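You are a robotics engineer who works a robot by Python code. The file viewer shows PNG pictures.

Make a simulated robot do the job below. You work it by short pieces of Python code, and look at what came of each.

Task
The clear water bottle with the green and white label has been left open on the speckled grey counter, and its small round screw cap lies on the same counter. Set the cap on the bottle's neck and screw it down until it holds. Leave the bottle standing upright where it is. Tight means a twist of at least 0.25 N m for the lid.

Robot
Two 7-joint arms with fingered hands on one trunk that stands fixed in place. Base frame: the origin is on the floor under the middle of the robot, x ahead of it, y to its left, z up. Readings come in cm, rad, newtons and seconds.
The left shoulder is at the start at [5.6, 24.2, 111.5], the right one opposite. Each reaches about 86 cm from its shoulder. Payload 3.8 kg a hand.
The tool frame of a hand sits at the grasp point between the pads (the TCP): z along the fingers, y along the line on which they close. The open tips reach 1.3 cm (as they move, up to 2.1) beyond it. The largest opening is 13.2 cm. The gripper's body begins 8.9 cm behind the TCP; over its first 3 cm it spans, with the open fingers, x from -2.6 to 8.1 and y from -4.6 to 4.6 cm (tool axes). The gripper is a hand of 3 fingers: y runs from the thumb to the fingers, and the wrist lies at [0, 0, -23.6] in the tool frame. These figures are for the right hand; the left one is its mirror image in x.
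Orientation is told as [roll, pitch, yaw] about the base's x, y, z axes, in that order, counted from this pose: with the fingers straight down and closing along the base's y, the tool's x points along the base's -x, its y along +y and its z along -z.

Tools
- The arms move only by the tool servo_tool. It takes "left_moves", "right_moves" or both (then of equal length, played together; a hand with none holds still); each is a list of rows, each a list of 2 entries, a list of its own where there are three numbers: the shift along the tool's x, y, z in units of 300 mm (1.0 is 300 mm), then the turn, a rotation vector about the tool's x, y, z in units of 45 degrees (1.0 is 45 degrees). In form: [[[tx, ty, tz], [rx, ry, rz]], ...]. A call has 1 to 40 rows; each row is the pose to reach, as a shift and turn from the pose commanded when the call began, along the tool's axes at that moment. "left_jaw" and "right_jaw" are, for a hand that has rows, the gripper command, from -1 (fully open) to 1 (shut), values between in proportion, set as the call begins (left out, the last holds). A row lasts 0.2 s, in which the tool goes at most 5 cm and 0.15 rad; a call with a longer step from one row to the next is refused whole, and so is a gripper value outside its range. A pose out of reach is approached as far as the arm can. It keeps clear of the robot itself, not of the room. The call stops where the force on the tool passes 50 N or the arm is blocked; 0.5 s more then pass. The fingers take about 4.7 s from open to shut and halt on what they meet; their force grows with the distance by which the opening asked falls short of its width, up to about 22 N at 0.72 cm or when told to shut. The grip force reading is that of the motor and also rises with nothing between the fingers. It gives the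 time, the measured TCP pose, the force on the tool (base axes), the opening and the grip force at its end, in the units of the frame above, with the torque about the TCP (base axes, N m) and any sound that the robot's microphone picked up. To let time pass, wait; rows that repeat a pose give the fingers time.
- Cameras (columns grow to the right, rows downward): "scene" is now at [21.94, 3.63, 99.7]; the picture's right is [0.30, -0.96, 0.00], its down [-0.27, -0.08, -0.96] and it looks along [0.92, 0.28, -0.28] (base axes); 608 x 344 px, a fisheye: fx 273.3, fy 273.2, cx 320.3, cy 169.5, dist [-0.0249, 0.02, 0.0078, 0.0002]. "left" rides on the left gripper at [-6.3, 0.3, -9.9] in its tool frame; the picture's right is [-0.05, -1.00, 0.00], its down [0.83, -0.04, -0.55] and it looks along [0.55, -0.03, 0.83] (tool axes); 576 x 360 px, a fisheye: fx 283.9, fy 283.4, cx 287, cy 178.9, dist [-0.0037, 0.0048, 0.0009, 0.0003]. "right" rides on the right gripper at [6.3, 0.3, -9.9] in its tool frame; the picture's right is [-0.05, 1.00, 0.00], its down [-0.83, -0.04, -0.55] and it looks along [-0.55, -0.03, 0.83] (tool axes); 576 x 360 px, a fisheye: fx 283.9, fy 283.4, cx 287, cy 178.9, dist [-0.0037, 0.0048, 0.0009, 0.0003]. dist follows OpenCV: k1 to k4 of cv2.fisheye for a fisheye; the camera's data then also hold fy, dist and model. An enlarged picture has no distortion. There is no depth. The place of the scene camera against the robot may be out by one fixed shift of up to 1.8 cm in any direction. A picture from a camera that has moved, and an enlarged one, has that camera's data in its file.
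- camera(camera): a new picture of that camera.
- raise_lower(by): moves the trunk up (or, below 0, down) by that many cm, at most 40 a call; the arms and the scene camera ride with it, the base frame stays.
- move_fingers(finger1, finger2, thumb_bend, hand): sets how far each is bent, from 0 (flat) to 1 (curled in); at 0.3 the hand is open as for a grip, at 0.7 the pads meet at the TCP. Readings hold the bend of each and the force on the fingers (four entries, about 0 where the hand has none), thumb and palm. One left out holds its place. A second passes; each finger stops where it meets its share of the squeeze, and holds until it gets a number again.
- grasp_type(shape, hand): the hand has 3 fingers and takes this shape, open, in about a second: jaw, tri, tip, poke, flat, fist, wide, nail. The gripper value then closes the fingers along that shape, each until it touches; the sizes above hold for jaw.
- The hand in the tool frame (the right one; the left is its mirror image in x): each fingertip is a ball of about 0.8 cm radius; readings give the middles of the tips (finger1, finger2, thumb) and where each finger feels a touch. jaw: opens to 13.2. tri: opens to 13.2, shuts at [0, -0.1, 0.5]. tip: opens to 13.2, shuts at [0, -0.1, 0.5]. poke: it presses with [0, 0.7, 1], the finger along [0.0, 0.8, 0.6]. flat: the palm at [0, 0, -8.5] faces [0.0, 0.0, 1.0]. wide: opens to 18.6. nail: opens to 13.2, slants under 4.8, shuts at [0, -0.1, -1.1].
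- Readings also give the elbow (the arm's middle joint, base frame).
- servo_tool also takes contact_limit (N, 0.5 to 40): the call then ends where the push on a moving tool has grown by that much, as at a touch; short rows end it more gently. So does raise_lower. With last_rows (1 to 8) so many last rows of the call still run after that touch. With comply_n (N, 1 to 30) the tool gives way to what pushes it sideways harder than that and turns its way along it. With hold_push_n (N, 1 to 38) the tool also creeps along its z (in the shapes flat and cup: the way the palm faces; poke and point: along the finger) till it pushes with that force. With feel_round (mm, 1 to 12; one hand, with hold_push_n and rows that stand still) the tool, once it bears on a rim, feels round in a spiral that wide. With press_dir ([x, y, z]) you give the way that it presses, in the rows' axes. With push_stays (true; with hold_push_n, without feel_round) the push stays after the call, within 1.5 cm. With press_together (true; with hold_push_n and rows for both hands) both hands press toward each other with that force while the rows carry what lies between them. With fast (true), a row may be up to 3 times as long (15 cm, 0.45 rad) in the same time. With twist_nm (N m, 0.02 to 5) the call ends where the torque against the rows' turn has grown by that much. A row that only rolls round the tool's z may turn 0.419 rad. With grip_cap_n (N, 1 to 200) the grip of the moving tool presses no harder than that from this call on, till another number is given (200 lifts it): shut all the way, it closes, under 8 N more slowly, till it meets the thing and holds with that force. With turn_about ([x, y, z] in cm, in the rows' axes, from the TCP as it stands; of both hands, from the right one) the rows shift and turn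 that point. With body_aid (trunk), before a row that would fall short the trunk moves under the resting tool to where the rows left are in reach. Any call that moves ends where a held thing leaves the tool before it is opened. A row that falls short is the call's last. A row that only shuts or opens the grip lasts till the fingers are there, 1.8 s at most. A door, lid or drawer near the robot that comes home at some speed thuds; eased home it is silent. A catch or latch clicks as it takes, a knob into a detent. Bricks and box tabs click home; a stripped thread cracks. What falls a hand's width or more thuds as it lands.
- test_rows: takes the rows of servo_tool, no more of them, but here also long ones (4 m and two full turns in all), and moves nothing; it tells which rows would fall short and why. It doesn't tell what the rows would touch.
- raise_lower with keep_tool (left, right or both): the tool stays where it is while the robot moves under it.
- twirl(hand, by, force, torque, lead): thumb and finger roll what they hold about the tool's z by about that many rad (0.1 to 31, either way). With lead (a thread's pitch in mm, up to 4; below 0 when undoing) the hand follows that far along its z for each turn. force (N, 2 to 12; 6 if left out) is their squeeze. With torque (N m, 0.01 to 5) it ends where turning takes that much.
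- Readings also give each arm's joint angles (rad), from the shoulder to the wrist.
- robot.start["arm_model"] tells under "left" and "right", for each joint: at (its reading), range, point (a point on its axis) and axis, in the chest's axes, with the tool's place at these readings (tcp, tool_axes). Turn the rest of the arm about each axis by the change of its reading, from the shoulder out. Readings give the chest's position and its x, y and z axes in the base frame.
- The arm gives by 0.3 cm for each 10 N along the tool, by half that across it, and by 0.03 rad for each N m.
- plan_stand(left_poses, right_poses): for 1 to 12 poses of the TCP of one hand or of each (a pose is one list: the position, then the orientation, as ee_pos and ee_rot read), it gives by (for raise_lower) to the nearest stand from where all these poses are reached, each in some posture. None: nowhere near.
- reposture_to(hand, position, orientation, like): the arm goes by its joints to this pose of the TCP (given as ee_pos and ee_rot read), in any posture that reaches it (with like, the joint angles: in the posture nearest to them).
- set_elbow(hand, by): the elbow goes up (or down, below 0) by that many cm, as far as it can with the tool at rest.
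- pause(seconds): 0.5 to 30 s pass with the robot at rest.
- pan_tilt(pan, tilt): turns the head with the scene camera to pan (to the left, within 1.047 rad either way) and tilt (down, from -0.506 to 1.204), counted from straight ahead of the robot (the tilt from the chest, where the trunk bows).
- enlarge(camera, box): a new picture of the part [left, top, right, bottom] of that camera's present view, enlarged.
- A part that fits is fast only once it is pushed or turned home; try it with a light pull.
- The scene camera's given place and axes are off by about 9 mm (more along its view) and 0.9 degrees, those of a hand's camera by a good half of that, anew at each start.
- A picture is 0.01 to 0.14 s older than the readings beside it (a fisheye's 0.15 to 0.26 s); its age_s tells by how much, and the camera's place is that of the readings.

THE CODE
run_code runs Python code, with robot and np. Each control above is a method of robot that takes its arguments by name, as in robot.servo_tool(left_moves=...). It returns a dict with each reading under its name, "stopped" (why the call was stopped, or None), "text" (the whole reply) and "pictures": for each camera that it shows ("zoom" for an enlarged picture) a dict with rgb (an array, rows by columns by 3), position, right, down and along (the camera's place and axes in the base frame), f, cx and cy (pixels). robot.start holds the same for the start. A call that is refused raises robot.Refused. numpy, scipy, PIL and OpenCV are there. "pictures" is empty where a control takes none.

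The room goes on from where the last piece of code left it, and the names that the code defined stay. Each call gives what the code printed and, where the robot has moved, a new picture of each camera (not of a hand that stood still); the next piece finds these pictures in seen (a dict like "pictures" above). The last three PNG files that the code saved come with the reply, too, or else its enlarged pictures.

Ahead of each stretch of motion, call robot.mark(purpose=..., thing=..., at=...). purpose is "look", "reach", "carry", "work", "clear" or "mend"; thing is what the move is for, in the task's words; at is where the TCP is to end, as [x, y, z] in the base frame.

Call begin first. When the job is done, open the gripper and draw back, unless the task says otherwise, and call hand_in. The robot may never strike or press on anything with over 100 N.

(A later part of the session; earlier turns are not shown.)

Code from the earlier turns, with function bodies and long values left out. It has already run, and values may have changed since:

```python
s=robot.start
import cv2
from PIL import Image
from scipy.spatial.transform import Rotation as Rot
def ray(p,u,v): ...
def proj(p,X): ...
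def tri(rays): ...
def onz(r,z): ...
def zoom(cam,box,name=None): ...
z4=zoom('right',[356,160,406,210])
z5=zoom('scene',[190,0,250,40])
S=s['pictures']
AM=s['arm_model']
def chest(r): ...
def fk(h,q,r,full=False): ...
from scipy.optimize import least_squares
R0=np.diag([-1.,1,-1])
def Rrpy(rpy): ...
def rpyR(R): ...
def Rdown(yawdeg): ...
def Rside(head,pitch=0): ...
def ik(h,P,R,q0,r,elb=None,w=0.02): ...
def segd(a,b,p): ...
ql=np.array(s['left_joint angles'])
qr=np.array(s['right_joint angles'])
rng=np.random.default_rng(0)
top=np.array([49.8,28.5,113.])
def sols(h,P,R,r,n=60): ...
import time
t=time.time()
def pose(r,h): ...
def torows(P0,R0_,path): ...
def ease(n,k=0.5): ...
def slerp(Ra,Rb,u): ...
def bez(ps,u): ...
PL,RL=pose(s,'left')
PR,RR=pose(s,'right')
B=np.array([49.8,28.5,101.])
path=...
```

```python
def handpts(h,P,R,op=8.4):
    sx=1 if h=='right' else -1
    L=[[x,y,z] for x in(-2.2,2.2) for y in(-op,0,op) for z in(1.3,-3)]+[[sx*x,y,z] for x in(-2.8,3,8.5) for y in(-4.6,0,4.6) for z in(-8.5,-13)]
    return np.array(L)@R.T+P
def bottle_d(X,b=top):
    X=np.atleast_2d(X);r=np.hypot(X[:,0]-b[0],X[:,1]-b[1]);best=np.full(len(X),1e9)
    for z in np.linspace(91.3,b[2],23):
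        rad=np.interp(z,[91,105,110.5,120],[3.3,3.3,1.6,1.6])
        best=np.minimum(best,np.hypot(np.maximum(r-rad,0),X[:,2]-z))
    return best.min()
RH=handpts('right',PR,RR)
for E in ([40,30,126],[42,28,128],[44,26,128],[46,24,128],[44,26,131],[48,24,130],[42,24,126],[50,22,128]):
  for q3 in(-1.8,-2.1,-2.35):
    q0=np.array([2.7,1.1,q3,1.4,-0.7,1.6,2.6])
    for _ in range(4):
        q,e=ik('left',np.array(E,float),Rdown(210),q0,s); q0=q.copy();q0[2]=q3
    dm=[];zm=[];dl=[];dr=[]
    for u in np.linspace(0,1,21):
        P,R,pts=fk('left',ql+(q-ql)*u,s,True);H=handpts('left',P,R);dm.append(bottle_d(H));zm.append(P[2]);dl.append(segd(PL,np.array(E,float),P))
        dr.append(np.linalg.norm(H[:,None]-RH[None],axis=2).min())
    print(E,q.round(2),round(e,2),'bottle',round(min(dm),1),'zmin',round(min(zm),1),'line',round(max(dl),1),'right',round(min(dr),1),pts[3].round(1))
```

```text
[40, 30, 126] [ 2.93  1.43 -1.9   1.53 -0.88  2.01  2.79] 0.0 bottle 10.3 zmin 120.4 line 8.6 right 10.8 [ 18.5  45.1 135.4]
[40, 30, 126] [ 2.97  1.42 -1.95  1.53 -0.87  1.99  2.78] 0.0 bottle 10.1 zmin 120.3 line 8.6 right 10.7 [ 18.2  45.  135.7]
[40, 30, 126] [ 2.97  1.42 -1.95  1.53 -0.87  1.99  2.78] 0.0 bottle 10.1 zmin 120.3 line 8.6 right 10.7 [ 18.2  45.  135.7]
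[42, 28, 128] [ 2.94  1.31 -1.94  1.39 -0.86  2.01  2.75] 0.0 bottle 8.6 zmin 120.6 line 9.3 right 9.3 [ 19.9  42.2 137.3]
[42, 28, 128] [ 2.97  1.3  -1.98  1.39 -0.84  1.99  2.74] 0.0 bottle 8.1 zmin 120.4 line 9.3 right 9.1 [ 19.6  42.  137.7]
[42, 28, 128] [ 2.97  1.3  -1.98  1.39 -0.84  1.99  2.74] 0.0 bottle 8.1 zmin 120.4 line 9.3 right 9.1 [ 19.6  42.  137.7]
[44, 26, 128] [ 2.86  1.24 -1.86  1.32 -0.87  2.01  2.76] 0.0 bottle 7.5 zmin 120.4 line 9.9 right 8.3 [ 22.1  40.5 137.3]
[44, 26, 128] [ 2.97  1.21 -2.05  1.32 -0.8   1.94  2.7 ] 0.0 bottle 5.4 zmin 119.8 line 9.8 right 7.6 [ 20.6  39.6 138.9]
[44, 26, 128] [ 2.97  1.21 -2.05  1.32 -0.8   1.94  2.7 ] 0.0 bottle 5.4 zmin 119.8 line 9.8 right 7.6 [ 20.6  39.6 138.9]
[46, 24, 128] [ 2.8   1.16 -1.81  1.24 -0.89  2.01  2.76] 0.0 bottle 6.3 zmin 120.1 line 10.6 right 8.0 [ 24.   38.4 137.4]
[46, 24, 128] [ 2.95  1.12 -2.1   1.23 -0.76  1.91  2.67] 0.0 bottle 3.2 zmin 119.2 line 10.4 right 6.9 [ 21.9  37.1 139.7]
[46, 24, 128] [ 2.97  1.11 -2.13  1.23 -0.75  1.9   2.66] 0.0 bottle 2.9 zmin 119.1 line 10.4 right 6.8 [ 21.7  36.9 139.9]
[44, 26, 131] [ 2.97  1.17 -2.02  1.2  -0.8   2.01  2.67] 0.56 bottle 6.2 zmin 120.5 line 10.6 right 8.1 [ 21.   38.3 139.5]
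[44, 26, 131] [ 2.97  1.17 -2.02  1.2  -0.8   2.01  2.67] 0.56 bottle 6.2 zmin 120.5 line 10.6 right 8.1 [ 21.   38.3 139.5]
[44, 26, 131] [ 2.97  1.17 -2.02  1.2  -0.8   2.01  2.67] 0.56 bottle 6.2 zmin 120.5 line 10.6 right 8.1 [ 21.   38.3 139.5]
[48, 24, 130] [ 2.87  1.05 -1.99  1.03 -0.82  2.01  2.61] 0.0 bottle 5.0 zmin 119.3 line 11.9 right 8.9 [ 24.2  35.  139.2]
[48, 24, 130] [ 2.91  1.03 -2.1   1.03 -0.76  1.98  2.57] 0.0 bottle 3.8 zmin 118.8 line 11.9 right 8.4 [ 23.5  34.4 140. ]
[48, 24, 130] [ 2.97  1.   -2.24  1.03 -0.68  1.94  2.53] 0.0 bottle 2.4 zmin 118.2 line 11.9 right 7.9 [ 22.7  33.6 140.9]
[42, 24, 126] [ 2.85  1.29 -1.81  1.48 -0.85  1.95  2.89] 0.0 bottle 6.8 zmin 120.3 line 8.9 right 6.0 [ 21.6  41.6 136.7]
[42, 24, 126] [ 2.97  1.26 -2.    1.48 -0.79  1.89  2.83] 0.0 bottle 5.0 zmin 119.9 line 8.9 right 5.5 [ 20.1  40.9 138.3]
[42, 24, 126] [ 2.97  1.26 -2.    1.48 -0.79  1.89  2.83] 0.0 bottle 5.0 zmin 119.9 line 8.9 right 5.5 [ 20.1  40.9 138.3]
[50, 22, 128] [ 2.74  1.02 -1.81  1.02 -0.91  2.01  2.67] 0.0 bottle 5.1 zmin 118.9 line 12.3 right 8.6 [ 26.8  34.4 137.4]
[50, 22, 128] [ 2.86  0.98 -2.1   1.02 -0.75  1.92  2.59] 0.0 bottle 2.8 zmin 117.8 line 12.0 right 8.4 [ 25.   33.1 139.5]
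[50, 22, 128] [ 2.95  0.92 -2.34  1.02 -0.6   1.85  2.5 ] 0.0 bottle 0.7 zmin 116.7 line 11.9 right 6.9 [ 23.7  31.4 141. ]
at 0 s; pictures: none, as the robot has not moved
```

```python
for E in ([41,30,124],[42,30,124],[43,29,124],[44,28,124],[43,27,124],[45,27,124]):
  for q3 in(-1.5,-1.65,-1.8):
    q0=np.array([2.7,1.1,q3,1.4,-0.7,1.6,2.6])
    for _ in range(4):
        q,e=ik('left',np.array(E,float),Rdown(205),q0,s); q0=q.copy();q0[2]=q3
    dm=[];zm=[];dl=[];dr=[]
    for u in np.linspace(0,1,21):
        P,R,pts=fk('left',ql+(q-ql)*u,s,True);H=handpts('left',P,R);dm.append(bottle_d(H));zm.append(P[2]);dl.append(segd(PL,np.array(E,float),P))
        dr.append(np.linalg.norm(H[:,None]-RH[None],axis=2).min())
    print(E,q.round(2),round(e,2),'bottle',round(min(dm),1),'zmin',round(min(zm),1),'line',round(max(dl),1),'right',round(min(dr),1),pts[3].round(1))
```

```text
[41, 30, 124] [ 2.77  1.46 -1.73  1.57 -0.94  2.01  2.75] 0.0 bottle 9.3 zmin 119.8 line 8.7 right 11.1 [ 20.   45.9 133.5]
[41, 30, 124] [ 2.77  1.46 -1.73  1.57 -0.94  2.01  2.75] 0.0 bottle 9.3 zmin 119.8 line 8.7 right 11.1 [ 20.   45.9 133.5]
[41, 30, 124] [ 2.83  1.45 -1.81  1.57 -0.92  1.99  2.73] 0.0 bottle 9.1 zmin 119.7 line 8.6 right 11.0 [ 19.5  45.8 134. ]
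[42, 30, 124] [ 2.75  1.44 -1.72  1.53 -0.95  2.01  2.73] 0.0 bottle 8.7 zmin 119.7 line 8.9 right 11.3 [ 20.7  45.5 133.5]
[42, 30, 124] [ 2.75  1.44 -1.72  1.53 -0.95  2.01  2.73] 0.0 bottle 8.7 zmin 119.7 line 8.9 right 11.3 [ 20.7  45.5 133.5]
[42, 30, 124] [ 2.81  1.43 -1.81  1.53 -0.93  1.98  2.71] 0.0 bottle 8.5 zmin 119.5 line 8.8 right 11.1 [ 20.1  45.3 134.1]
[43, 29, 124] [ 2.7   1.4  -1.67  1.5  -0.96  2.01  2.74] 0.0 bottle 8.0 zmin 119.6 line 9.2 right 10.7 [ 21.8  44.7 133.5]
[43, 29, 124] [ 2.7   1.4  -1.67  1.5  -0.96  2.01  2.74] 0.0 bottle 8.0 zmin 119.6 line 9.2 right 10.7 [ 21.8  44.7 133.5]
[43, 29, 124] [ 2.79  1.39 -1.81  1.5  -0.93  1.97  2.7 ] 0.0 bottle 7.7 zmin 119.3 line 9.1 right 10.5 [ 20.9  44.4 134.5]
[44, 28, 124] [ 2.67  1.36 -1.64  1.47 -0.97  2.01  2.74] 0.0 bottle 7.4 zmin 119.5 line 9.4 right 10.2 [ 22.9  43.9 133.6]
[44, 28, 124] [ 2.68  1.36 -1.66  1.47 -0.97  2.    2.74] 0.0 bottle 7.4 zmin 119.4 line 9.4 right 10.2 [ 22.7  43.8 133.8]
[44, 28, 124] [ 2.78  1.35 -1.81  1.47 -0.93  1.95  2.7 ] 0.0 bottle 6.9 zmin 119.1 line 9.3 right 9.9 [ 21.8  43.4 134.9]
[43, 27, 124] [ 2.66  1.37 -1.61  1.51 -0.96  2.01  2.8 ] 0.0 bottle 7.9 zmin 119.7 line 9.1 right 9.0 [ 22.8  44.  133.5]
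[43, 27, 124] [ 2.7   1.36 -1.66  1.51 -0.94  1.99  2.78] 0.0 bottle 7.8 zmin 119.6 line 9.1 right 8.9 [ 22.4  43.9 134. ]
[43, 27, 124] [ 2.8   1.35 -1.81  1.51 -0.91  1.94  2.75] 0.0 bottle 7.4 zmin 119.3 line 9.0 right 8.7 [ 21.4  43.5 135.1]
[45, 27, 124] [ 2.64  1.32 -1.61  1.43 -0.99  2.01  2.75] 0.0 bottle 6.8 zmin 119.4 line 9.7 right 9.9 [ 24.   43.  133.6]
[45, 27, 124] [ 2.67  1.32 -1.66  1.43 -0.97  1.99  2.74] 0.0 bottle 6.7 zmin 119.3 line 9.7 right 9.8 [ 23.6  42.8 134. ]
[45, 27, 124] [ 2.77  1.31 -1.81  1.43 -0.93  1.94  2.7 ] 0.0 bottle 6.3 zmin 118.9 line 9.6 right 9.3 [ 22.6  42.5 135.2]
at 0 s; pictures: none, as the robot has not moved
```

```python
YAW=205
E=np.array([42,29.5,124.])
q,e=ik('left',E,Rdown(YAW),np.array([2.81,1.42,-1.81,1.53,-0.93,1.97,2.71]),s);print(q,e)
robot.mark(purpose='reach',thing='screw cap',at=[59.7,17.5,93.3])
r=robot.reposture_to(hand='left',position=E.tolist(),orientation=[float(x) for x in rpyR(Rdown(YAW))],like=[float(x) for x in q])
print(r['text'])
```

```text
[ 2.812  1.421 -1.811  1.535 -0.926  1.975  2.716] 2.0504952924290616e-07
time_s: 4.8
left_ee_pos: [41.93, 29.45, 124.12]
left_ee_rot: [-0.001, 0.002, -2.706]
left_wrist_force: [-0.4, -0.3, 0.1]
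left_moment: [-0.01, 0.0, 0.0]
left_opening: 13.22
left_finger_force: 0.1
left_shape: jaw
left_bend: [0.3, 0.3, 0.3]
left_finger forces: [0.1, 0.0, 0.1, 0.0, 0.1, 0.0]
left_fingertips: [[-1.21, 7.44, 0.52], [1.18, 7.39, 0.52], [0.01, -7.57, 0.47]]
left_joint angles: [2.796, 1.421, -1.789, 1.534, -0.932, 1.981, 2.721]
left_elbow: [20.03, 44.97, 134.24]
right_ee_pos: [37.16, 2.31, 122.11]
right_ee_rot: [0.003, -0.001, -0.003]
right_wrist_force: [-0.4, 0.7, -0.5]
right_moment: [0.03, 0.01, 0.01]
right_opening: 13.19
right_finger_force: 0.2
right_shape: jaw
right_bend: [0.3, 0.3, 0.3]
right_finger forces: [0.0, 0.1, 0.0, 0.0, 0.0, 0.0]
right_fingertips: [[1.11, 7.43, 0.53], [-1.21, 7.43, 0.44], [0.02, -7.47, 0.42]]
right_joint angles: [2.423, 0.642, -1.002, 1.443, 2.098, -2.009, -0.012]
right_elbow: [33.93, -23.81, 131.57]
trunk travel left (down, up): [-42.0, 6.1]
chest position: [2.51, -0.01, 112.4]
chest axes: [[0.9351, 0.0, -0.3544], [0.0, 1.0, 0.0], [0.3544, 0.0, 0.9351]]
head pan, tilt: [0.3, 0.283]
at 5 s; pictures: scene, left
```

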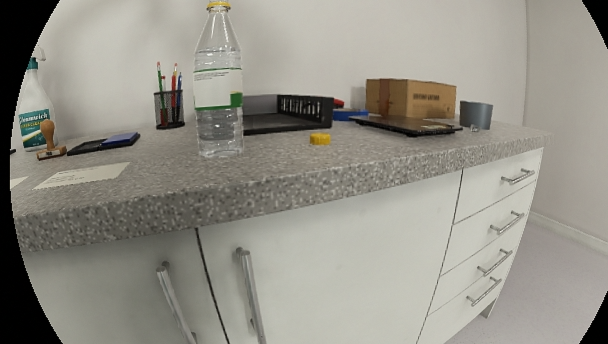

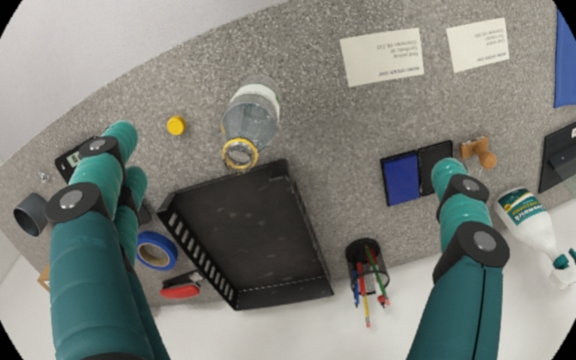

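```python
r1=r;V1=dict(seen)
print({a:b for a,b in V1['left'].items() if a!='rgb'})
a_neck=zoom('left',[215,129,265,179])
a_cap=zoom('left',[151,100,201,150])
a_bot=zoom('left',[190,60,310,180])
for z in(a_neck,a_cap,a_bot): print(z['f'],z['cx'],z['cy'],z['position'],z['along'])
```

```text
{'position': array([ 36.38,  26.56, 133.88]), 'right': array([-0.469,  0.883,  0.002]), 'down': array([0.735, 0.389, 0.556]), 'along': array([ 0.49 ,  0.263, -0.831]), 'f': 283.9, 'cx': 287.0, 'cy': 178.9, 'fy': 283.4, 'dist': array([-0.004,  0.005,  0.001,  0.   ]), 'model': 'fisheye', 'age_s': 0.228}
2148.7 652.6 482.8 [ 36.38  26.56 133.88] [ 0.49   0.263 -0.831]
2148.7 1200.1 735.3 [ 36.38  26.56 133.88] [ 0.49   0.263 -0.831]
1225.2 467.7 570.8 [ 36.38  26.56 133.88] [ 0.49   0.263 -0.831]
at 5 s; pictures: 014_zoom.png, 015_zoom.png, 016_zoom.png
```

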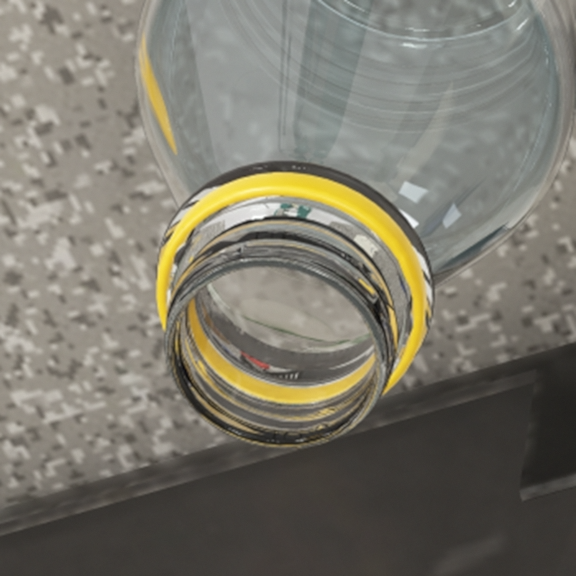

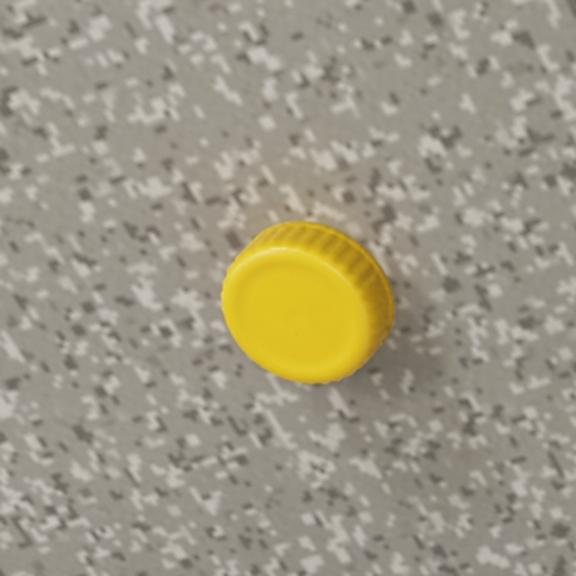

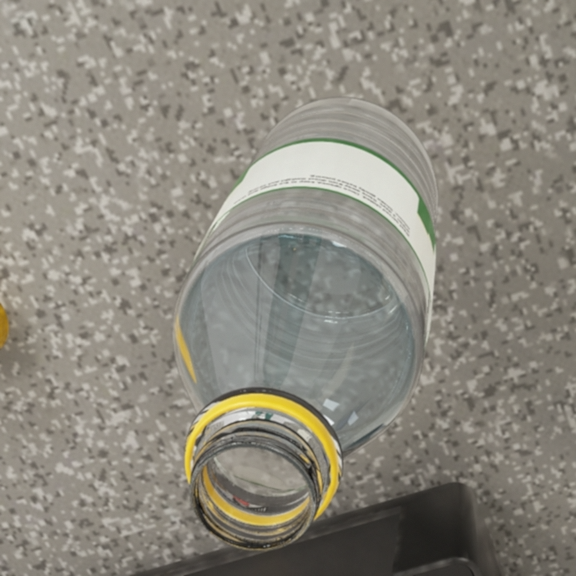

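```python
print('cap',tri([ray(a_cap,296,314),ray(z4,289,294)]))
print('cap on 92.5',onz(ray(a_cap,296,314),92.5))
print('mouth w scene',tri([ray(a_neck,278,353),ray(z5,287,80)]))
for z in(112,113,114):print(z,onz(ray(a_neck,278,353),z), np.linalg.norm(onz(ray(a_neck,166,335),z)-onz(ray(a_neck,390,371),z)))
# texture views
TV=[]
def grab(cam,boxes,tag):
    for b in boxes:
        p=zoom(cam,b);p['cam']=cam;p['tag']=tag;TV.append(p)
grab('left',[[130,50,250,170],[230,0,350,120],[330,10,450,130],[280,100,400,220]],'L1')
grab('right',[[300,120,420,240],[380,40,500,160],[450,10,570,130]],'R0')
def rect(p,z,x0,y0,x1,y1,res):
    xs=np.arange(x0,x1,res);ys=np.arange(y0,y1,res);X,Y=np.meshgrid(xs,ys)
    D=np.stack([X,Y,np.full_like(X,z)],-1)-p['position'];x,y,w=D@p['right'],D@p['down'],D@p['along']
    if p.get('model')=='fisheye':
        rr=np.hypot(x,y);t=np.arctan2(rr,w);k=p['dist'];td=t*(1+k[0]*t**2+k[1]*t**4+k[2]*t**6+k[3]*t**8)
        u=p['cx']+p['f']*td*x/rr;v=p['cy']+p['fy']*td*y/rr
    else:
        w=np.maximum(w,1e-3);u=p['cx']+p['f']*x/w;v=p['cy']+p['f']*y/w
    return cv2.remap(p['rgb'],u.astype('f4'),v.astype('f4'),cv2.INTER_LINEAR)
def mosaic(tag,z=91.3,box=(20,0,75,55),res=0.05):
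    M=None
    for p in TV:
        if p['tag']==tag:
            I=rect(p,z,*box,res)
            if M is None:M=I
            else:
                m=cv2.erode((I.sum(2)>0).astype('u1'),np.ones((5,5)))>0;M[m]=I[m]
    return M
A=mosaic('L1');Bm=mosaic('R0')
Image.fromarray(np.hstack([A,Bm])[::-1]).resize((1600,800)).save('mos.png')
```

```text
cap (array([60.815, 18.227, 91.289]), [0.16, 0.16])
cap on 92.5 [60.291 18.415 92.5  ]
mouth w scene (array([ 49.967,  27.554, 113.096]), [1.33, 1.33])
112 [ 49.731  28.714 112.   ] 2.6350938481403117
113 [ 49.121  28.615 113.   ] 2.5146599428322545
114 [ 48.511  28.517 114.   ] 2.3942260375241946
at 5 s; pictures: mos.png
```

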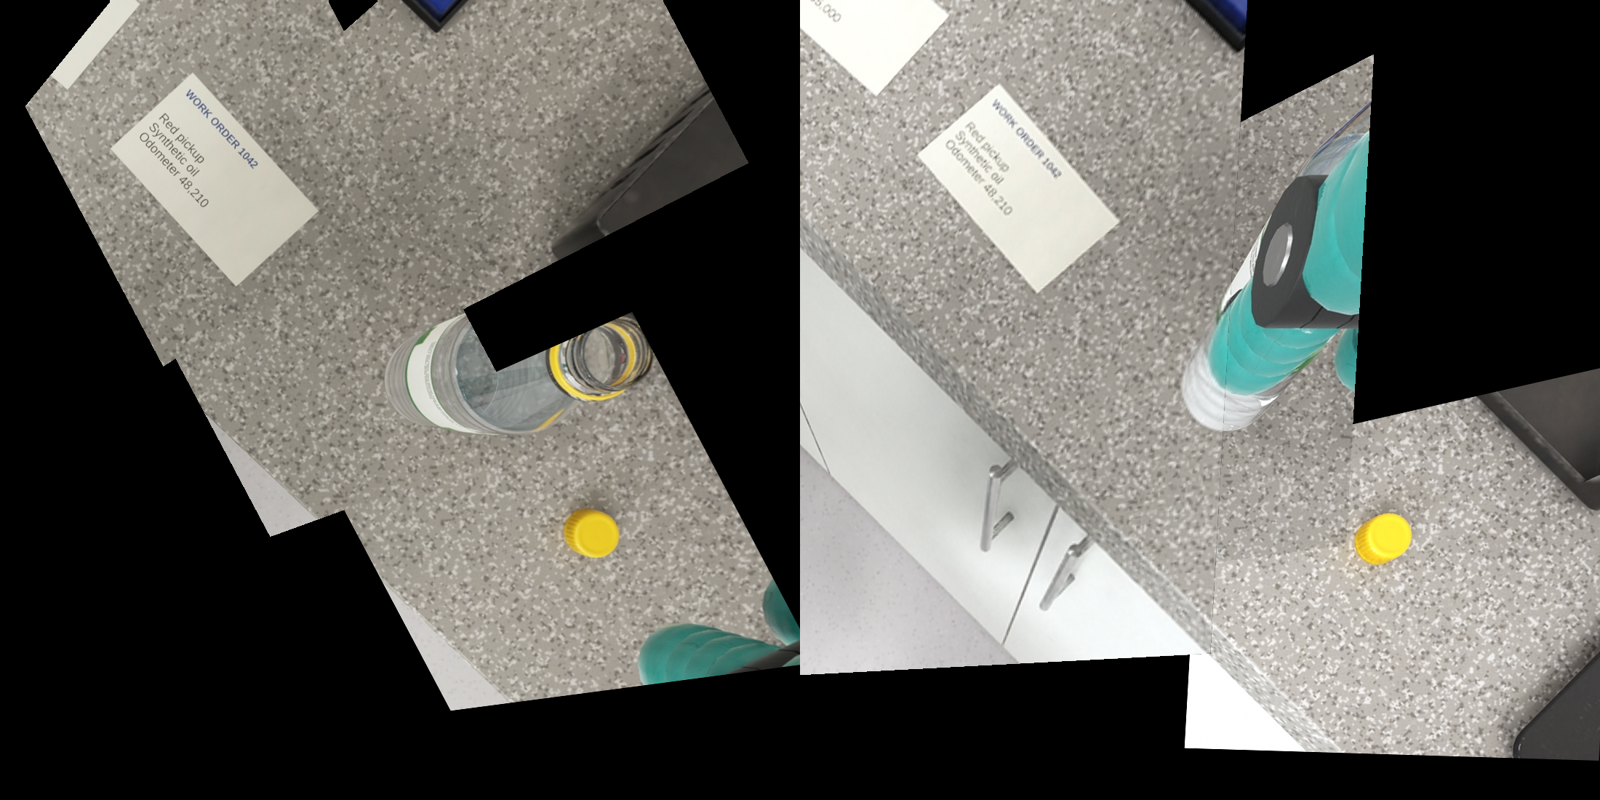

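```python
CMD={'left':(E.copy(),Rdown(YAW)),'right':pose(s,'right')}
def show(r,hs=('left',)):
    print('t',r['time_s'],'stopped',r['stopped'])
    for h in hs:
        for k in('ee_pos','ee_rot','wrist_force','moment','opening','finger_force','finger forces','fingertips','joint angles','elbow'): print(' ',h,k,r.get(h+'_'+k))
    known=('left_','right_','time_s','trunk','chest axes','head')
    std=('ee_pos','ee_rot','wrist_force','moment','opening','finger_force','finger forces','fingertips','joint angles','elbow','shape','bend')
    for l in r['text'].split('\n'):
        k=l.split(':')[0]
        if not l.startswith(known) or (l.startswith(('left_','right_')) and k.split('_',1)[1] not in std): print('  >',l)
def go(left=None,right=None,test=False,**kw):
    a={}
    if left: a['left_moves']=torows(*CMD['left'],left)
    if right: a['right_moves']=torows(*CMD['right'],right)
    if test: return robot.test_rows(**a)['text']
    r=robot.servo_tool(**a,**kw)
    for h,p in(('left',left),('right',right)):
        if p: CMD[h]=pose(r,h) if (r['stopped'] or 'hold_push_n' in kw or 'comply_n' in kw) else (np.array(p[-1][0],float),p[-1][1])
    return r
jaw=lambda w:1-2*w/13.2
path=[(bez([E,[52,22,123.5],[60.2,18.2,121],[60.2,18.2,109]],u),Rdown(YAW)) for u in ease(14)]
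print(min(bottle_d(handpts('left',*p)) for p in path))
t=go(left=path,test=True);print(t)
if t.startswith('every'):
    robot.mark(purpose='reach',thing='screw cap',at=[60.2,18.2,93.3])
    r=go(left=path,left_jaw=jaw(5.2));show(r)
```

```text
3.454239451827453
every row is in reach
left fingertips at the last pose, as now bent (base frame): [[62.2, 11.0, 108.5], [64.4, 12.0, 108.5], [57.0, 25.0, 108.6]]
t 7.9 stopped None
  left ee_pos [60.37, 18.15, 109.02]
  left ee_rot [-0.001, 0.002, -2.708]
  left wrist_force [-0.3, 0.3, 0.3]
  left moment [0.02, 0.01, 0.0]
  left opening 5.2
  left finger_force 0.0
  left finger forces [0.0, 0.0, 0.0, 0.0, 0.0, 0.0]
  left fingertips [[-1.21, 3.44, 0.43], [1.13, 3.35, 0.48], [0.04, -3.49, 0.42]]
  left joint angles [2.391, 0.892, -1.826, 1.045, -1.005, 1.628, 2.58]
  left elbow [34.17, 32.45, 129.29]
  > left joints allow a turn about the tool's z of: [5.585, -0.698]
  > chest position: [2.48, 0.06, 112.08]
at 8 s; pictures: scene, left
```

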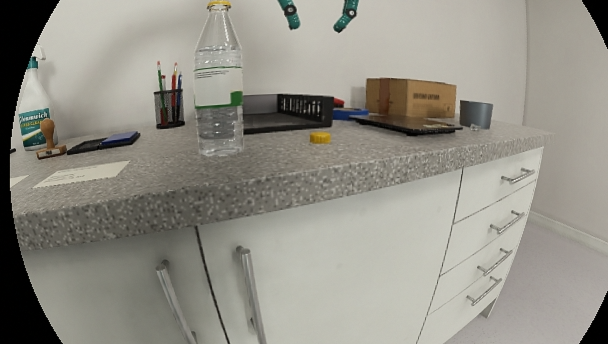

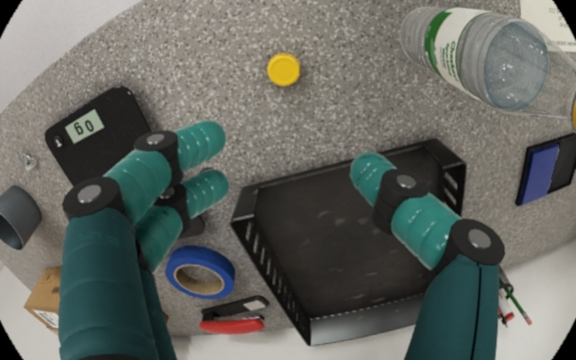

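```python
r2=r;V2=dict(seen)
grab('left',[[170,0,330,160],[290,0,450,160],[420,0,576,156]],'L2')
b_neck=zoom('left',[516,80,576,140],'b_neck.png')
b_cap=zoom('left',[254,40,314,100],'b_cap.png')
b_sc=zoom('scene',[100,0,540,10],'b_sc.png')
print(b_sc['f'],b_sc['cx'],b_sc['cy'])
```

```text
239.9 304.5 500.9
at 8 s; pictures: b_neck.png, b_cap.png, b_sc.png
```

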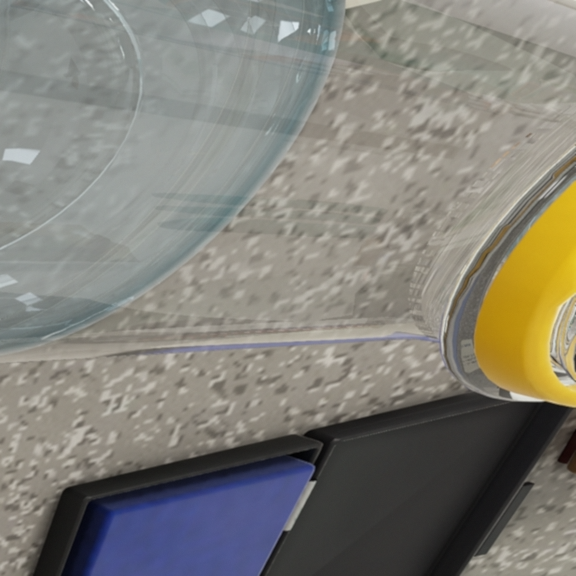

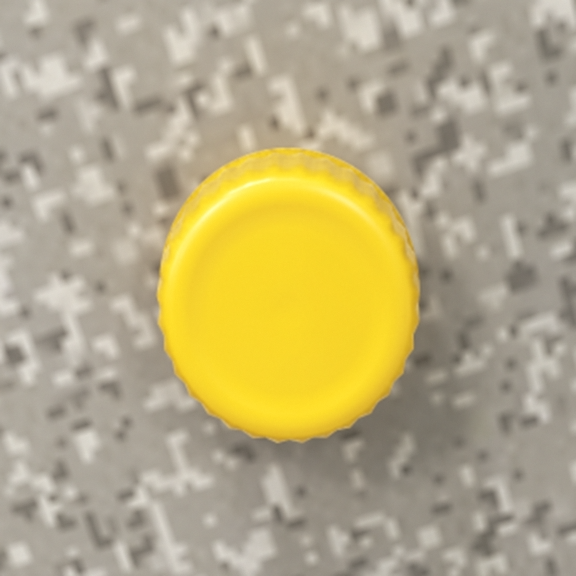

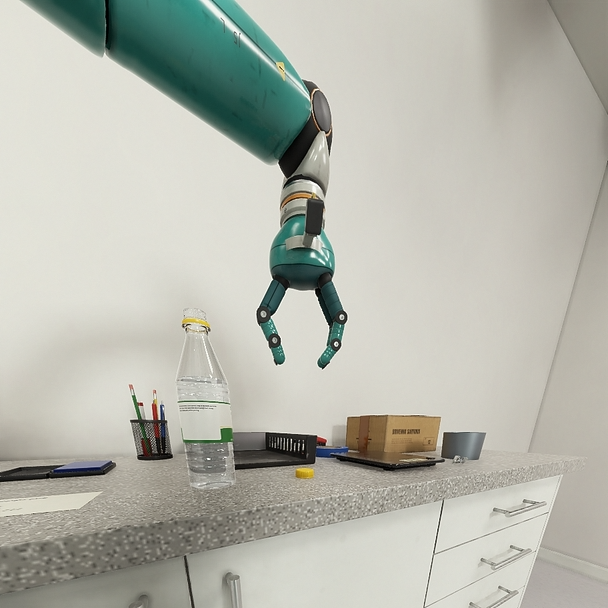

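```python
def grayn(I):
    g=cv2.cvtColor(I,cv2.COLOR_RGB2GRAY).astype('f4');return cv2.GaussianBlur(g,(0,0),1.2)-cv2.GaussianBlur(g,(0,0),10)
def match(pa,pb,z=91.3,box=(15,0,75,60),res=0.05,hp=28,sr=30,step=50,thr=0.72):
    A=rect(pa,z,*box,res);Bq=rect(pb,z,*box,res);ga,gb=grayn(A),grayn(Bq);ma=A.sum(2)>0;mb=Bq.sum(2)>0;out=[]
    for y in range(hp+sr,A.shape[0]-hp-sr,step):
        for x in range(hp+sr,A.shape[1]-hp-sr,step):
            if not ma[y-hp-8:y+hp+9,x-hp-8:x+hp+9].all() or not mb[y-hp-15:y+hp+16,x-hp-15:x+hp+16].all(): continue
            pc=A[y-hp:y+hp+1,x-hp:x+hp+1].astype(int)
            if (np.abs(pc[...,0]-pc[...,2])>45).mean()>0.003 or (pc.sum(2)<200).mean()>0.02: continue
            c=cv2.matchTemplate(gb[y-hp-sr:y+hp+sr+1,x-hp-sr:x+hp+sr+1],ga[y-hp:y+hp+1,x-hp:x+hp+1],cv2.TM_CCOEFF_NORMED)
            _,m,_,(i,j)=cv2.minMaxLoc(c)
            if m<thr or i in(0,2*sr) or j in(0,2*sr): continue
            c2=c.copy();c2[max(j-7,0):j+8,max(i-7,0):i+8]=0
            if c2.max()>0.7*m: continue
            dx=i-sr+0.5*(c[j,i-1]-c[j,i+1])/(c[j,i-1]-2*c[j,i]+c[j,i+1]);dy=j-sr+0.5*(c[j-1,i]-c[j+1,i])/(c[j-1,i]-2*c[j,i]+c[j+1,i])
            Xa=np.array([box[0]+x*res,box[1]+y*res,z]);Xb=Xa+[dx*res,dy*res,0]
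            if (Xa[0]-40.3)*0.7+(Xa[1]-20.5)*0.714<2.5: continue
            out.append((Xa,Xb))
    return out
L0=dict(S['left']);L0['cam']='left';L0['tag']='L0';TV.append(L0)
MM={}
def matchall():
    for i,a in enumerate(TV):
        for j,b in enumerate(TV):
            if j>i and a['tag']!=b['tag'] and (i,j) not in MM: MM[i,j]=match(a,b,thr=0.6 if 'L0' in(a['tag'],b['tag']) else 0.72)
t=time.time();matchall();print(time.time()-t)
from collections import Counter
c=Counter()
for (i,j),m in MM.items(): c[TV[i]['tag'],TV[j]['tag']]+=len(m)
print(c)
def axes(p): return np.c_[p['right'],p['down'],p['along']]
def corr(p,x):
    C=axes(p);q=dict(p);q['position']=p['position']+C@x[:3];Cn=C@Rot.from_rotvec(x[3:]).as_matrix()
    q['right'],q['down'],q['along']=Cn.T;return q
def BA():
    tags=sorted({p['tag'] for p in TV})
    def xs(v,p): 
        k=tags.index(p['tag']);return (v[1:7] if p['cam']=='left' else v[7:13])+v[13+6*k:19+6*k]
    def pl(p,x,X,z):
        C=axes(p);d=(X-p['position'])@np.linalg.inv(C).T@(C@Rot.from_rotvec(x[3:]).as_matrix()).T;o=p['position']+C@x[:3]
        return (o+d*((z-o[2])/d[:,2:3]))[:,:2]
    D=[(TV[i],TV[j],np.array(m)) for (i,j),m in MM.items() if m]
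    def f(v):
        e=[((pl(a,xs(v,a),m[:,0],v[0])-pl(b,xs(v,b),m[:,1],v[0]))/0.03).ravel() for a,b,m in D]
        e.append(v[1:13]/np.tile([.3,.3,.4,.006,.006,.006],2));e.append(v[13:]/np.tile([.05,.05,.05,.0015,.0015,.0015],len(tags)))
        return np.concatenate(e)
    v=np.zeros(13+6*len(tags));v[0]=91.3
    o=least_squares(f,v,loss='soft_l1',f_scale=2,x_scale='jac');sd=np.sqrt(np.diag(np.linalg.inv(o.jac.T@o.jac)))
    print('z',o.x[0],sd[0],'L',o.x[1:7],sd[1:7],'R',o.x[7:13],sd[7:13],'med',np.median(np.abs(o.fun))*0.03)
    return o.x[0],{'left':o.x[1:7],'right':o.x[7:13]},{t:o.x[13+6*k:19+6*k] for k,t in enumerate(tags)}
ZC,CX,DX=BA();print(DX)
cc=lambda p,cam,tag=None:corr(p,CX[cam]+(DX[tag] if tag else 0))
print(tri([ray(cc(a_cap,'left','L1'),296,314),ray(cc(z4,'right','R0'),289,294),ray(cc(b_cap,'left','L2'),288,310)]))
print('raw',onz(ray(b_cap,288,310),ZC+1.2))
ft=zoom('scene',[265,0,375,40],'ft.png')
```

```text
8.159073114395142
Counter({('L1', 'R0'): 142, ('R0', 'L2'): 95, ('L1', 'L2'): 64, ('R0', 'L0'): 32, ('L1', 'L0'): 15, ('L2', 'L0'): 7})
z 90.96248946707966 0.31470019009660644 L [ 0.025  0.15   0.317  0.001 -0.001 -0.004] [0.062 0.155 0.229 0.002 0.002 0.003] R [-0.357  0.018 -0.101 -0.005  0.005  0.   ] [0.119 0.166 0.237 0.002 0.002 0.003] med 0.008527907001944612
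{'L0': array([-0.003, -0.003,  0.007, -0.001,  0.001, -0.004]), 'L1': array([ 0.057, -0.067,  0.14 ,  0.007, -0.014,  0.017]), 'L2': array([-0.052,  0.081, -0.155, -0.003,  0.003, -0.001]), 'R0': array([-0.009,  0.   , -0.002, -0.   ,  0.   ,  0.   ])}
(array([60.198, 17.861, 92.297]), [0.05, 0.04, 0.01])
raw [59.92  17.739 92.162]
at 8 s; pictures: ft.png
```

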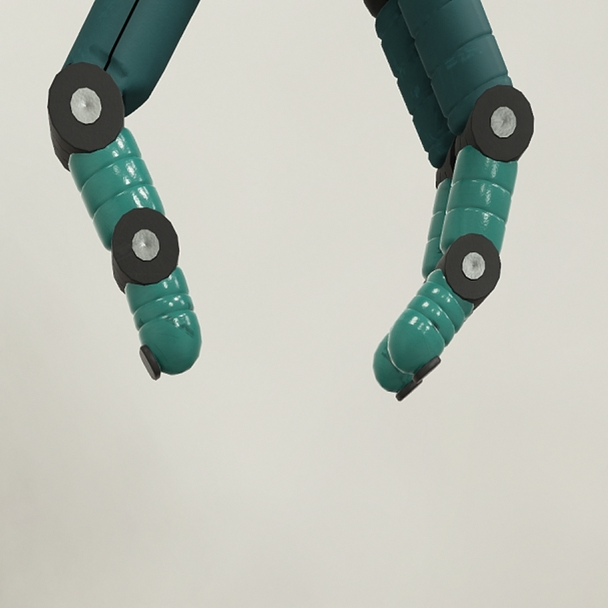

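```python
LOOSE={'L1':10,'L2':2.5}
def BA():
    tags=sorted({p['tag'] for p in TV})
    def xs(v,p): 
        k=tags.index(p['tag']);return (v[1:7] if p['cam']=='left' else v[7:13])+v[13+6*k:19+6*k]
    def pl(p,x,X,z):
        C=axes(p);d=(X-p['position'])@np.linalg.inv(C).T@(C@Rot.from_rotvec(x[3:]).as_matrix()).T;o=p['position']+C@x[:3]
        return (o+d*((z-o[2])/d[:,2:3]))[:,:2]
    D=[(TV[i],TV[j],np.array(m)) for (i,j),m in MM.items() if m]
    sig=np.concatenate([np.array([.05,.05,.05,.0015,.0015,.0015])*LOOSE.get(t,1) for t in tags])
    def f(v):
        e=[((pl(a,xs(v,a),m[:,0],v[0])-pl(b,xs(v,b),m[:,1],v[0]))/0.03).ravel() for a,b,m in D]
        e.append(v[1:13]/np.tile([.3,.3,.4,.006,.006,.006],2));e.append(v[13:]/sig)
        return np.concatenate(e)
    v=np.zeros(13+6*len(tags));v[0]=91.3
    o=least_squares(f,v,loss='soft_l1',f_scale=2,x_scale='jac');sd=np.sqrt(np.diag(np.linalg.inv(o.jac.T@o.jac)))
    print('z',o.x[0],sd[0],'L',o.x[1:7],sd[1:7],'R',o.x[7:13],sd[7:13],'med',np.median(np.abs(o.fun))*0.03)
    return o.x[0],{'left':o.x[1:7],'right':o.x[7:13]},{t:o.x[13+6*k:19+6*k] for k,t in enumerate(tags)}
ZC,CX,DX=BA();print(DX)
CAP=tri([ray(cc(a_cap,'left','L1'),296,314),ray(cc(z4,'right','R0'),289,294),ray(cc(b_cap,'left','L2'),288,310)]);print(CAP)
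top=np.array([49.7,28.5,112.8])
qc=np.array(r['left_joint angles'])
for z in(92.4,97.):
    E2=np.array([60.1,17.85,z])
    q0=np.array([2.5,0.75,-2.5,1.3,-0.6,1.1,2.5])
    for _ in range(4):
        q,e=ik('left',E2,Rdown(YAW),q0,r); q0=q.copy();q0[2]=-2.5
    pts=fk('left',q,r,True)[2];print(z,q,e,pts[3],segd(pts[4],pts[5],top))
for u in np.linspace(0,1,9):
    P,R,pts=fk('left',qc+(q-qc)*u,r,True);print(P.round(1),R[:,2].round(2),round(segd(pts[4],pts[5],top),1),round(bottle_d(handpts('left',P,R,5.5),top),1))
```

```text
z 91.24869223799632 0.4262065661624022 L [-0.     0.047  0.199 -0.001 -0.001 -0.003] [0.118 0.168 0.232 0.002 0.003 0.004] R [-0.185 -0.012 -0.155 -0.005  0.002  0.004] [0.18  0.183 0.244 0.002 0.003 0.004] med 0.008304703999122864
{'L0': array([-0.002, -0.018,  0.026, -0.   ,  0.   , -0.001]), 'L1': array([ 0.072,  0.09 ,  0.279,  0.01 , -0.017,  0.019]), 'L2': array([ 0.007,  0.124, -0.203, -0.   ,  0.   ,  0.002]), 'R0': array([-0.005, -0.   , -0.002, -0.   ,  0.   ,  0.   ])}
(array([60.033, 17.777, 92.574]), [0.05, 0.04, 0.01])
92.4 [ 2.452  0.717 -2.488  1.26  -0.567  1.031  2.443] 1.658203243260906e-07 [ 35.118  27.74  129.183] 11.23583603915574
97.0 [ 2.522  0.733 -2.487  1.233 -0.544  1.125  2.426] 1.6964932278195558e-07 [ 33.943  27.82  131.18 ] 14.1449807790405
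[ 60.2  18.3 108.9] [ 0.  0. -1.] 19.1 6.0
[ 60.2  17.5 107.2] [-0.01  0.   -1.  ] 18.5 6.1
[ 60.2  16.8 105.6] [-0.01 -0.   -1.  ] 18.0 6.4
[ 60.1  16.4 103.9] [-0.02 -0.   -1.  ] 17.4 6.7
[ 60.   16.3 102.4] [-0.02 -0.01 -1.  ] 16.8 6.8
[ 60.   16.3 100.9] [-0.02 -0.01 -1.  ] 16.2 6.8
[60.  16.6 99.5] [-0.02 -0.01 -1.  ] 15.6 6.5
[60.  17.1 98.2] [-0.01 -0.   -1.  ] 14.9 6.2
[60.1 17.9 97. ] [-0.  0. -1.] 14.1 5.7
at 8 s; pictures: none, as the robot has not moved
```

```python
E2=np.array([60.05,17.8,97.]);q,e=ik('left',E2,Rdown(YAW),q,r)
robot.mark(purpose='reach',thing='screw cap',at=[60.05,17.8,92.6])
r=robot.reposture_to(hand='left',position=E2.tolist(),orientation=[float(x) for x in rpyR(Rdown(YAW))],like=[float(x) for x in q])
CMD['left']=(E2,Rdown(YAW));show(r)
```

```text
t 9.6 stopped None
  left ee_pos [60.11, 17.8, 96.99]
  left ee_rot [-0.001, 0.001, -2.708]
  left wrist_force [-0.1, 0.3, -0.1]
  left moment [0.03, -0.04, 0.0]
  left opening 5.17
  left finger_force 0.0
  left finger forces [0.0, 0.0, 0.0, 0.1, 0.0, 0.0]
  left fingertips [[-1.21, 3.44, 0.43], [1.13, 3.35, 0.48], [0.04, -3.49, 0.42]]
  left joint angles [2.492, 0.754, -2.433, 1.237, -0.6, 1.136, 2.456]
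  left elbow [34.09, 28.39, 130.76]
  > chest position: [2.44, 0.01, 112.46]
at 10 s; pictures: scene, left
```

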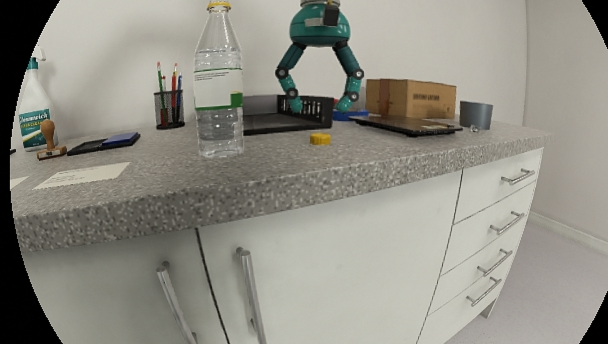

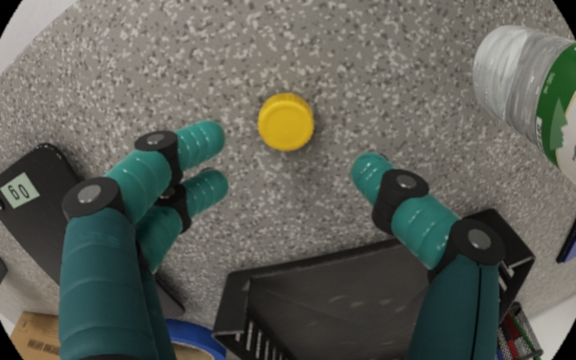

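```python
r3=r;V3=dict(seen)
grab('left',[[120,0,330,210],[270,0,480,210]],'L3')
c_bot=zoom('left',[440,10,576,146])
c_cap=zoom('left',[170,50,400,240]);c_sc=zoom('scene',[270,65,370,160]);c_r=zoom('right',[335,150,445,260])
LOOSE['L3']=2.5
matchall();ZC,CX,DX=BA()
def tipsW(r,h):
    P,R=pose(r,h);return np.array(r[h+'_fingertips'])@R.T+P
def circ(c,rad,n=72): 
    a=np.linspace(0,2*np.pi,n);return np.array(c)+rad*np.c_[np.cos(a),np.sin(a),0*a]
def draw(p,name,balls=(),curves=(),sc=1.5):
    I=cv2.resize(p['rgb'],None,fx=sc,fy=sc,interpolation=cv2.INTER_CUBIC)
    cs=list(curves)
    for b in balls:
        d=b-p['position'];d/=np.linalg.norm(d);e1=np.cross(d,[0,0.3,1]);e1/=np.linalg.norm(e1);e2=np.cross(d,e1);a=np.linspace(0,2*np.pi,40)
        cs.append(b+0.8*(np.outer(np.cos(a),e1)+np.outer(np.sin(a),e2)))
    for c in cs:
        cv2.polylines(I,[(np.array([(proj(p,X)+0.5)*sc-0.5 for X in c])*16).astype(np.int32)],False,(255,0,0),1,cv2.LINE_AA,4)
    Image.fromarray(I).save(name)
cp=np.array([60.05,17.8,ZC])
for p,n in((cc(c_cap,'left'),'c1.png'),(c_sc,'c2.png'),(cc(c_r,'right'),'c3.png')):
    draw(p,n,tipsW(r,'left'),[circ(cp,1.55),circ(cp+[0,0,1.2],1.5)])
```

```text
z 91.4318589866655 0.3175635789298856 L [ 0.057  0.042  0.201 -0.001 -0.001 -0.003] [0.084 0.159 0.229 0.002 0.003 0.004] R [-0.13   0.004 -0.144 -0.005  0.002  0.004] [0.12  0.171 0.24  0.002 0.003 0.004] med 0.007817817552460582
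at 10 s; pictures: c1.png, c2.png, c3.png
```

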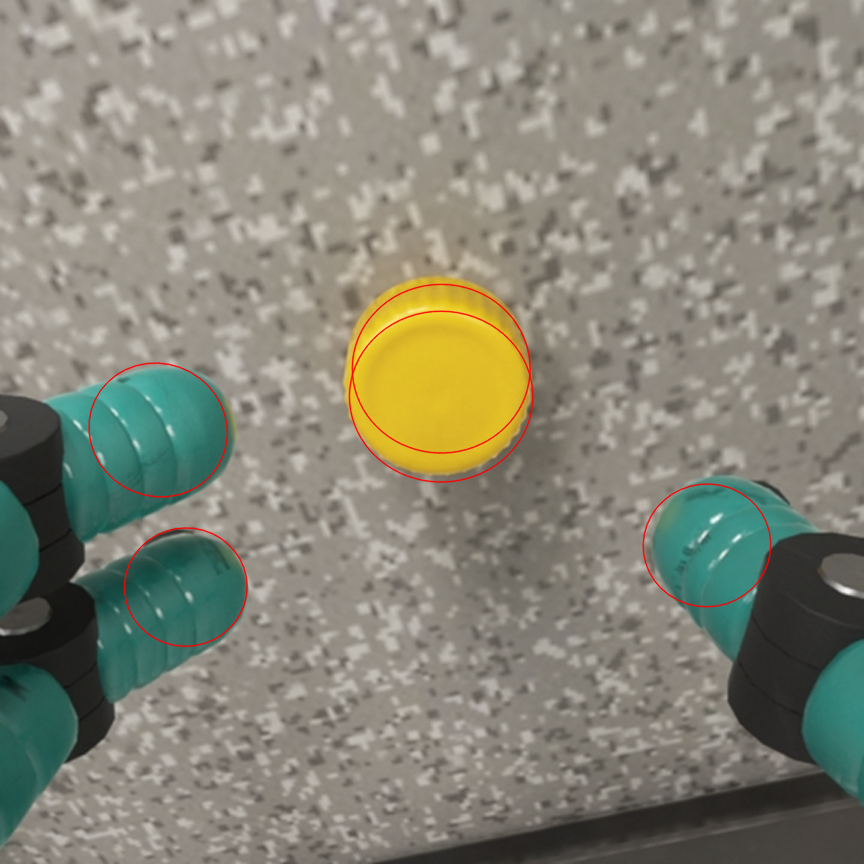

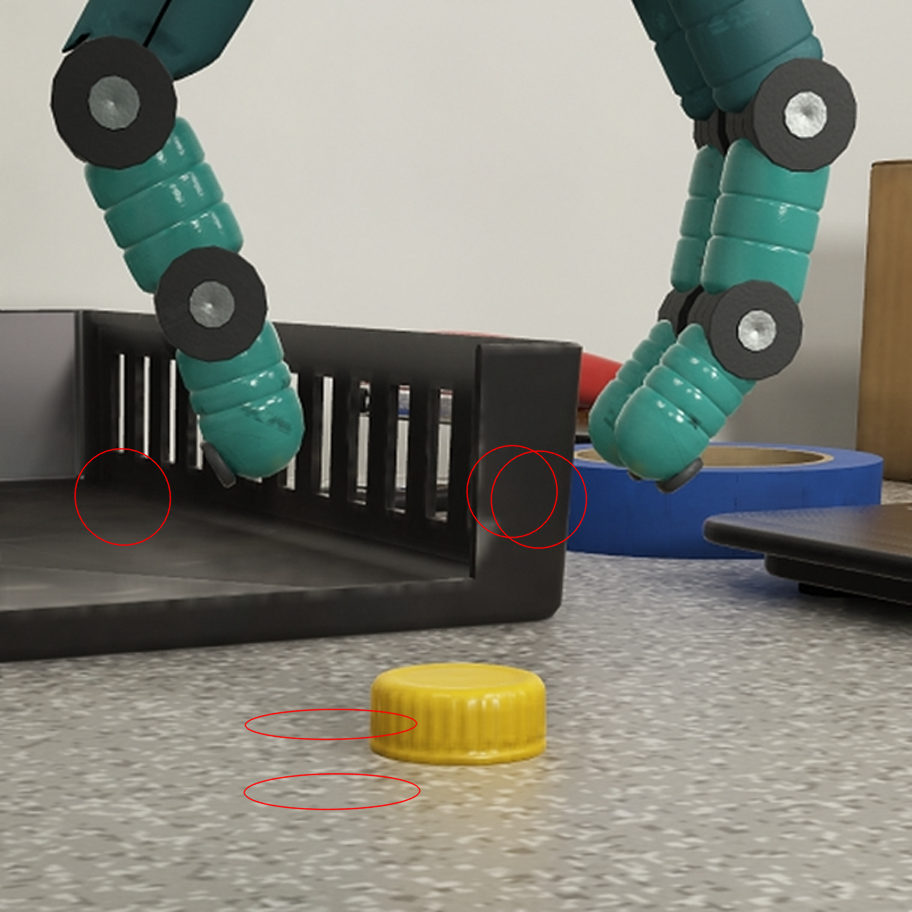

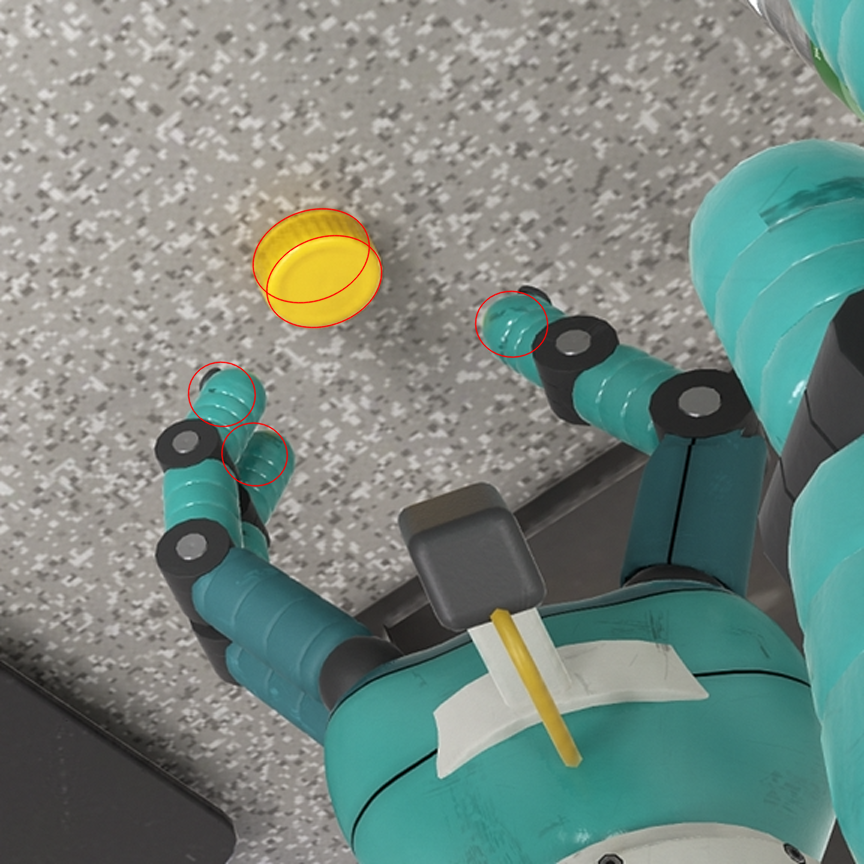

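```python
G=np.array([59.98,17.85,92.5])
path=[(E2+(G-E2)*u,Rdown(YAW)) for u in (0.2,0.45,0.67,0.82,0.91,0.96,0.985,1)]
r=go(left=path,contact_limit=2,left_jaw=jaw(4.2));show(r)
d_sc=zoom('scene',[290,105,350,160]);d_l=zoom('left',[200,100,380,240])
```

```text
t 12.2 stopped None
  left ee_pos [60.08, 17.92, 92.52]
  left ee_rot [-0.002, -0.001, -2.709]
  left wrist_force [-0.5, 0.5, 0.1]
  left moment [-0.03, 0.01, 0.01]
  left opening 4.05
  left finger_force 0.1
  left finger forces [0.4, 0.4, 0.1, 0.0, 0.1, 0.0]
  left fingertips [[-1.1, 2.96, 0.47], [1.27, 2.86, 0.49], [0.05, -2.99, 0.42]]
  left joint angles [2.361, 0.813, -2.264, 1.274, -0.803, 1.115, 2.566]
  left elbow [35.47, 30.66, 127.45]
  > left_touch: [[-1.19, 2.92, 1.52], [1.16, 2.9, 1.49], -]
  > left joints allow a turn about the tool's z of: [5.76, -0.524]
  > chest position: [2.45, -0.05, 112.18]
at 12 s; pictures: scene, left, 043_zoom.png, 044_zoom.png
```

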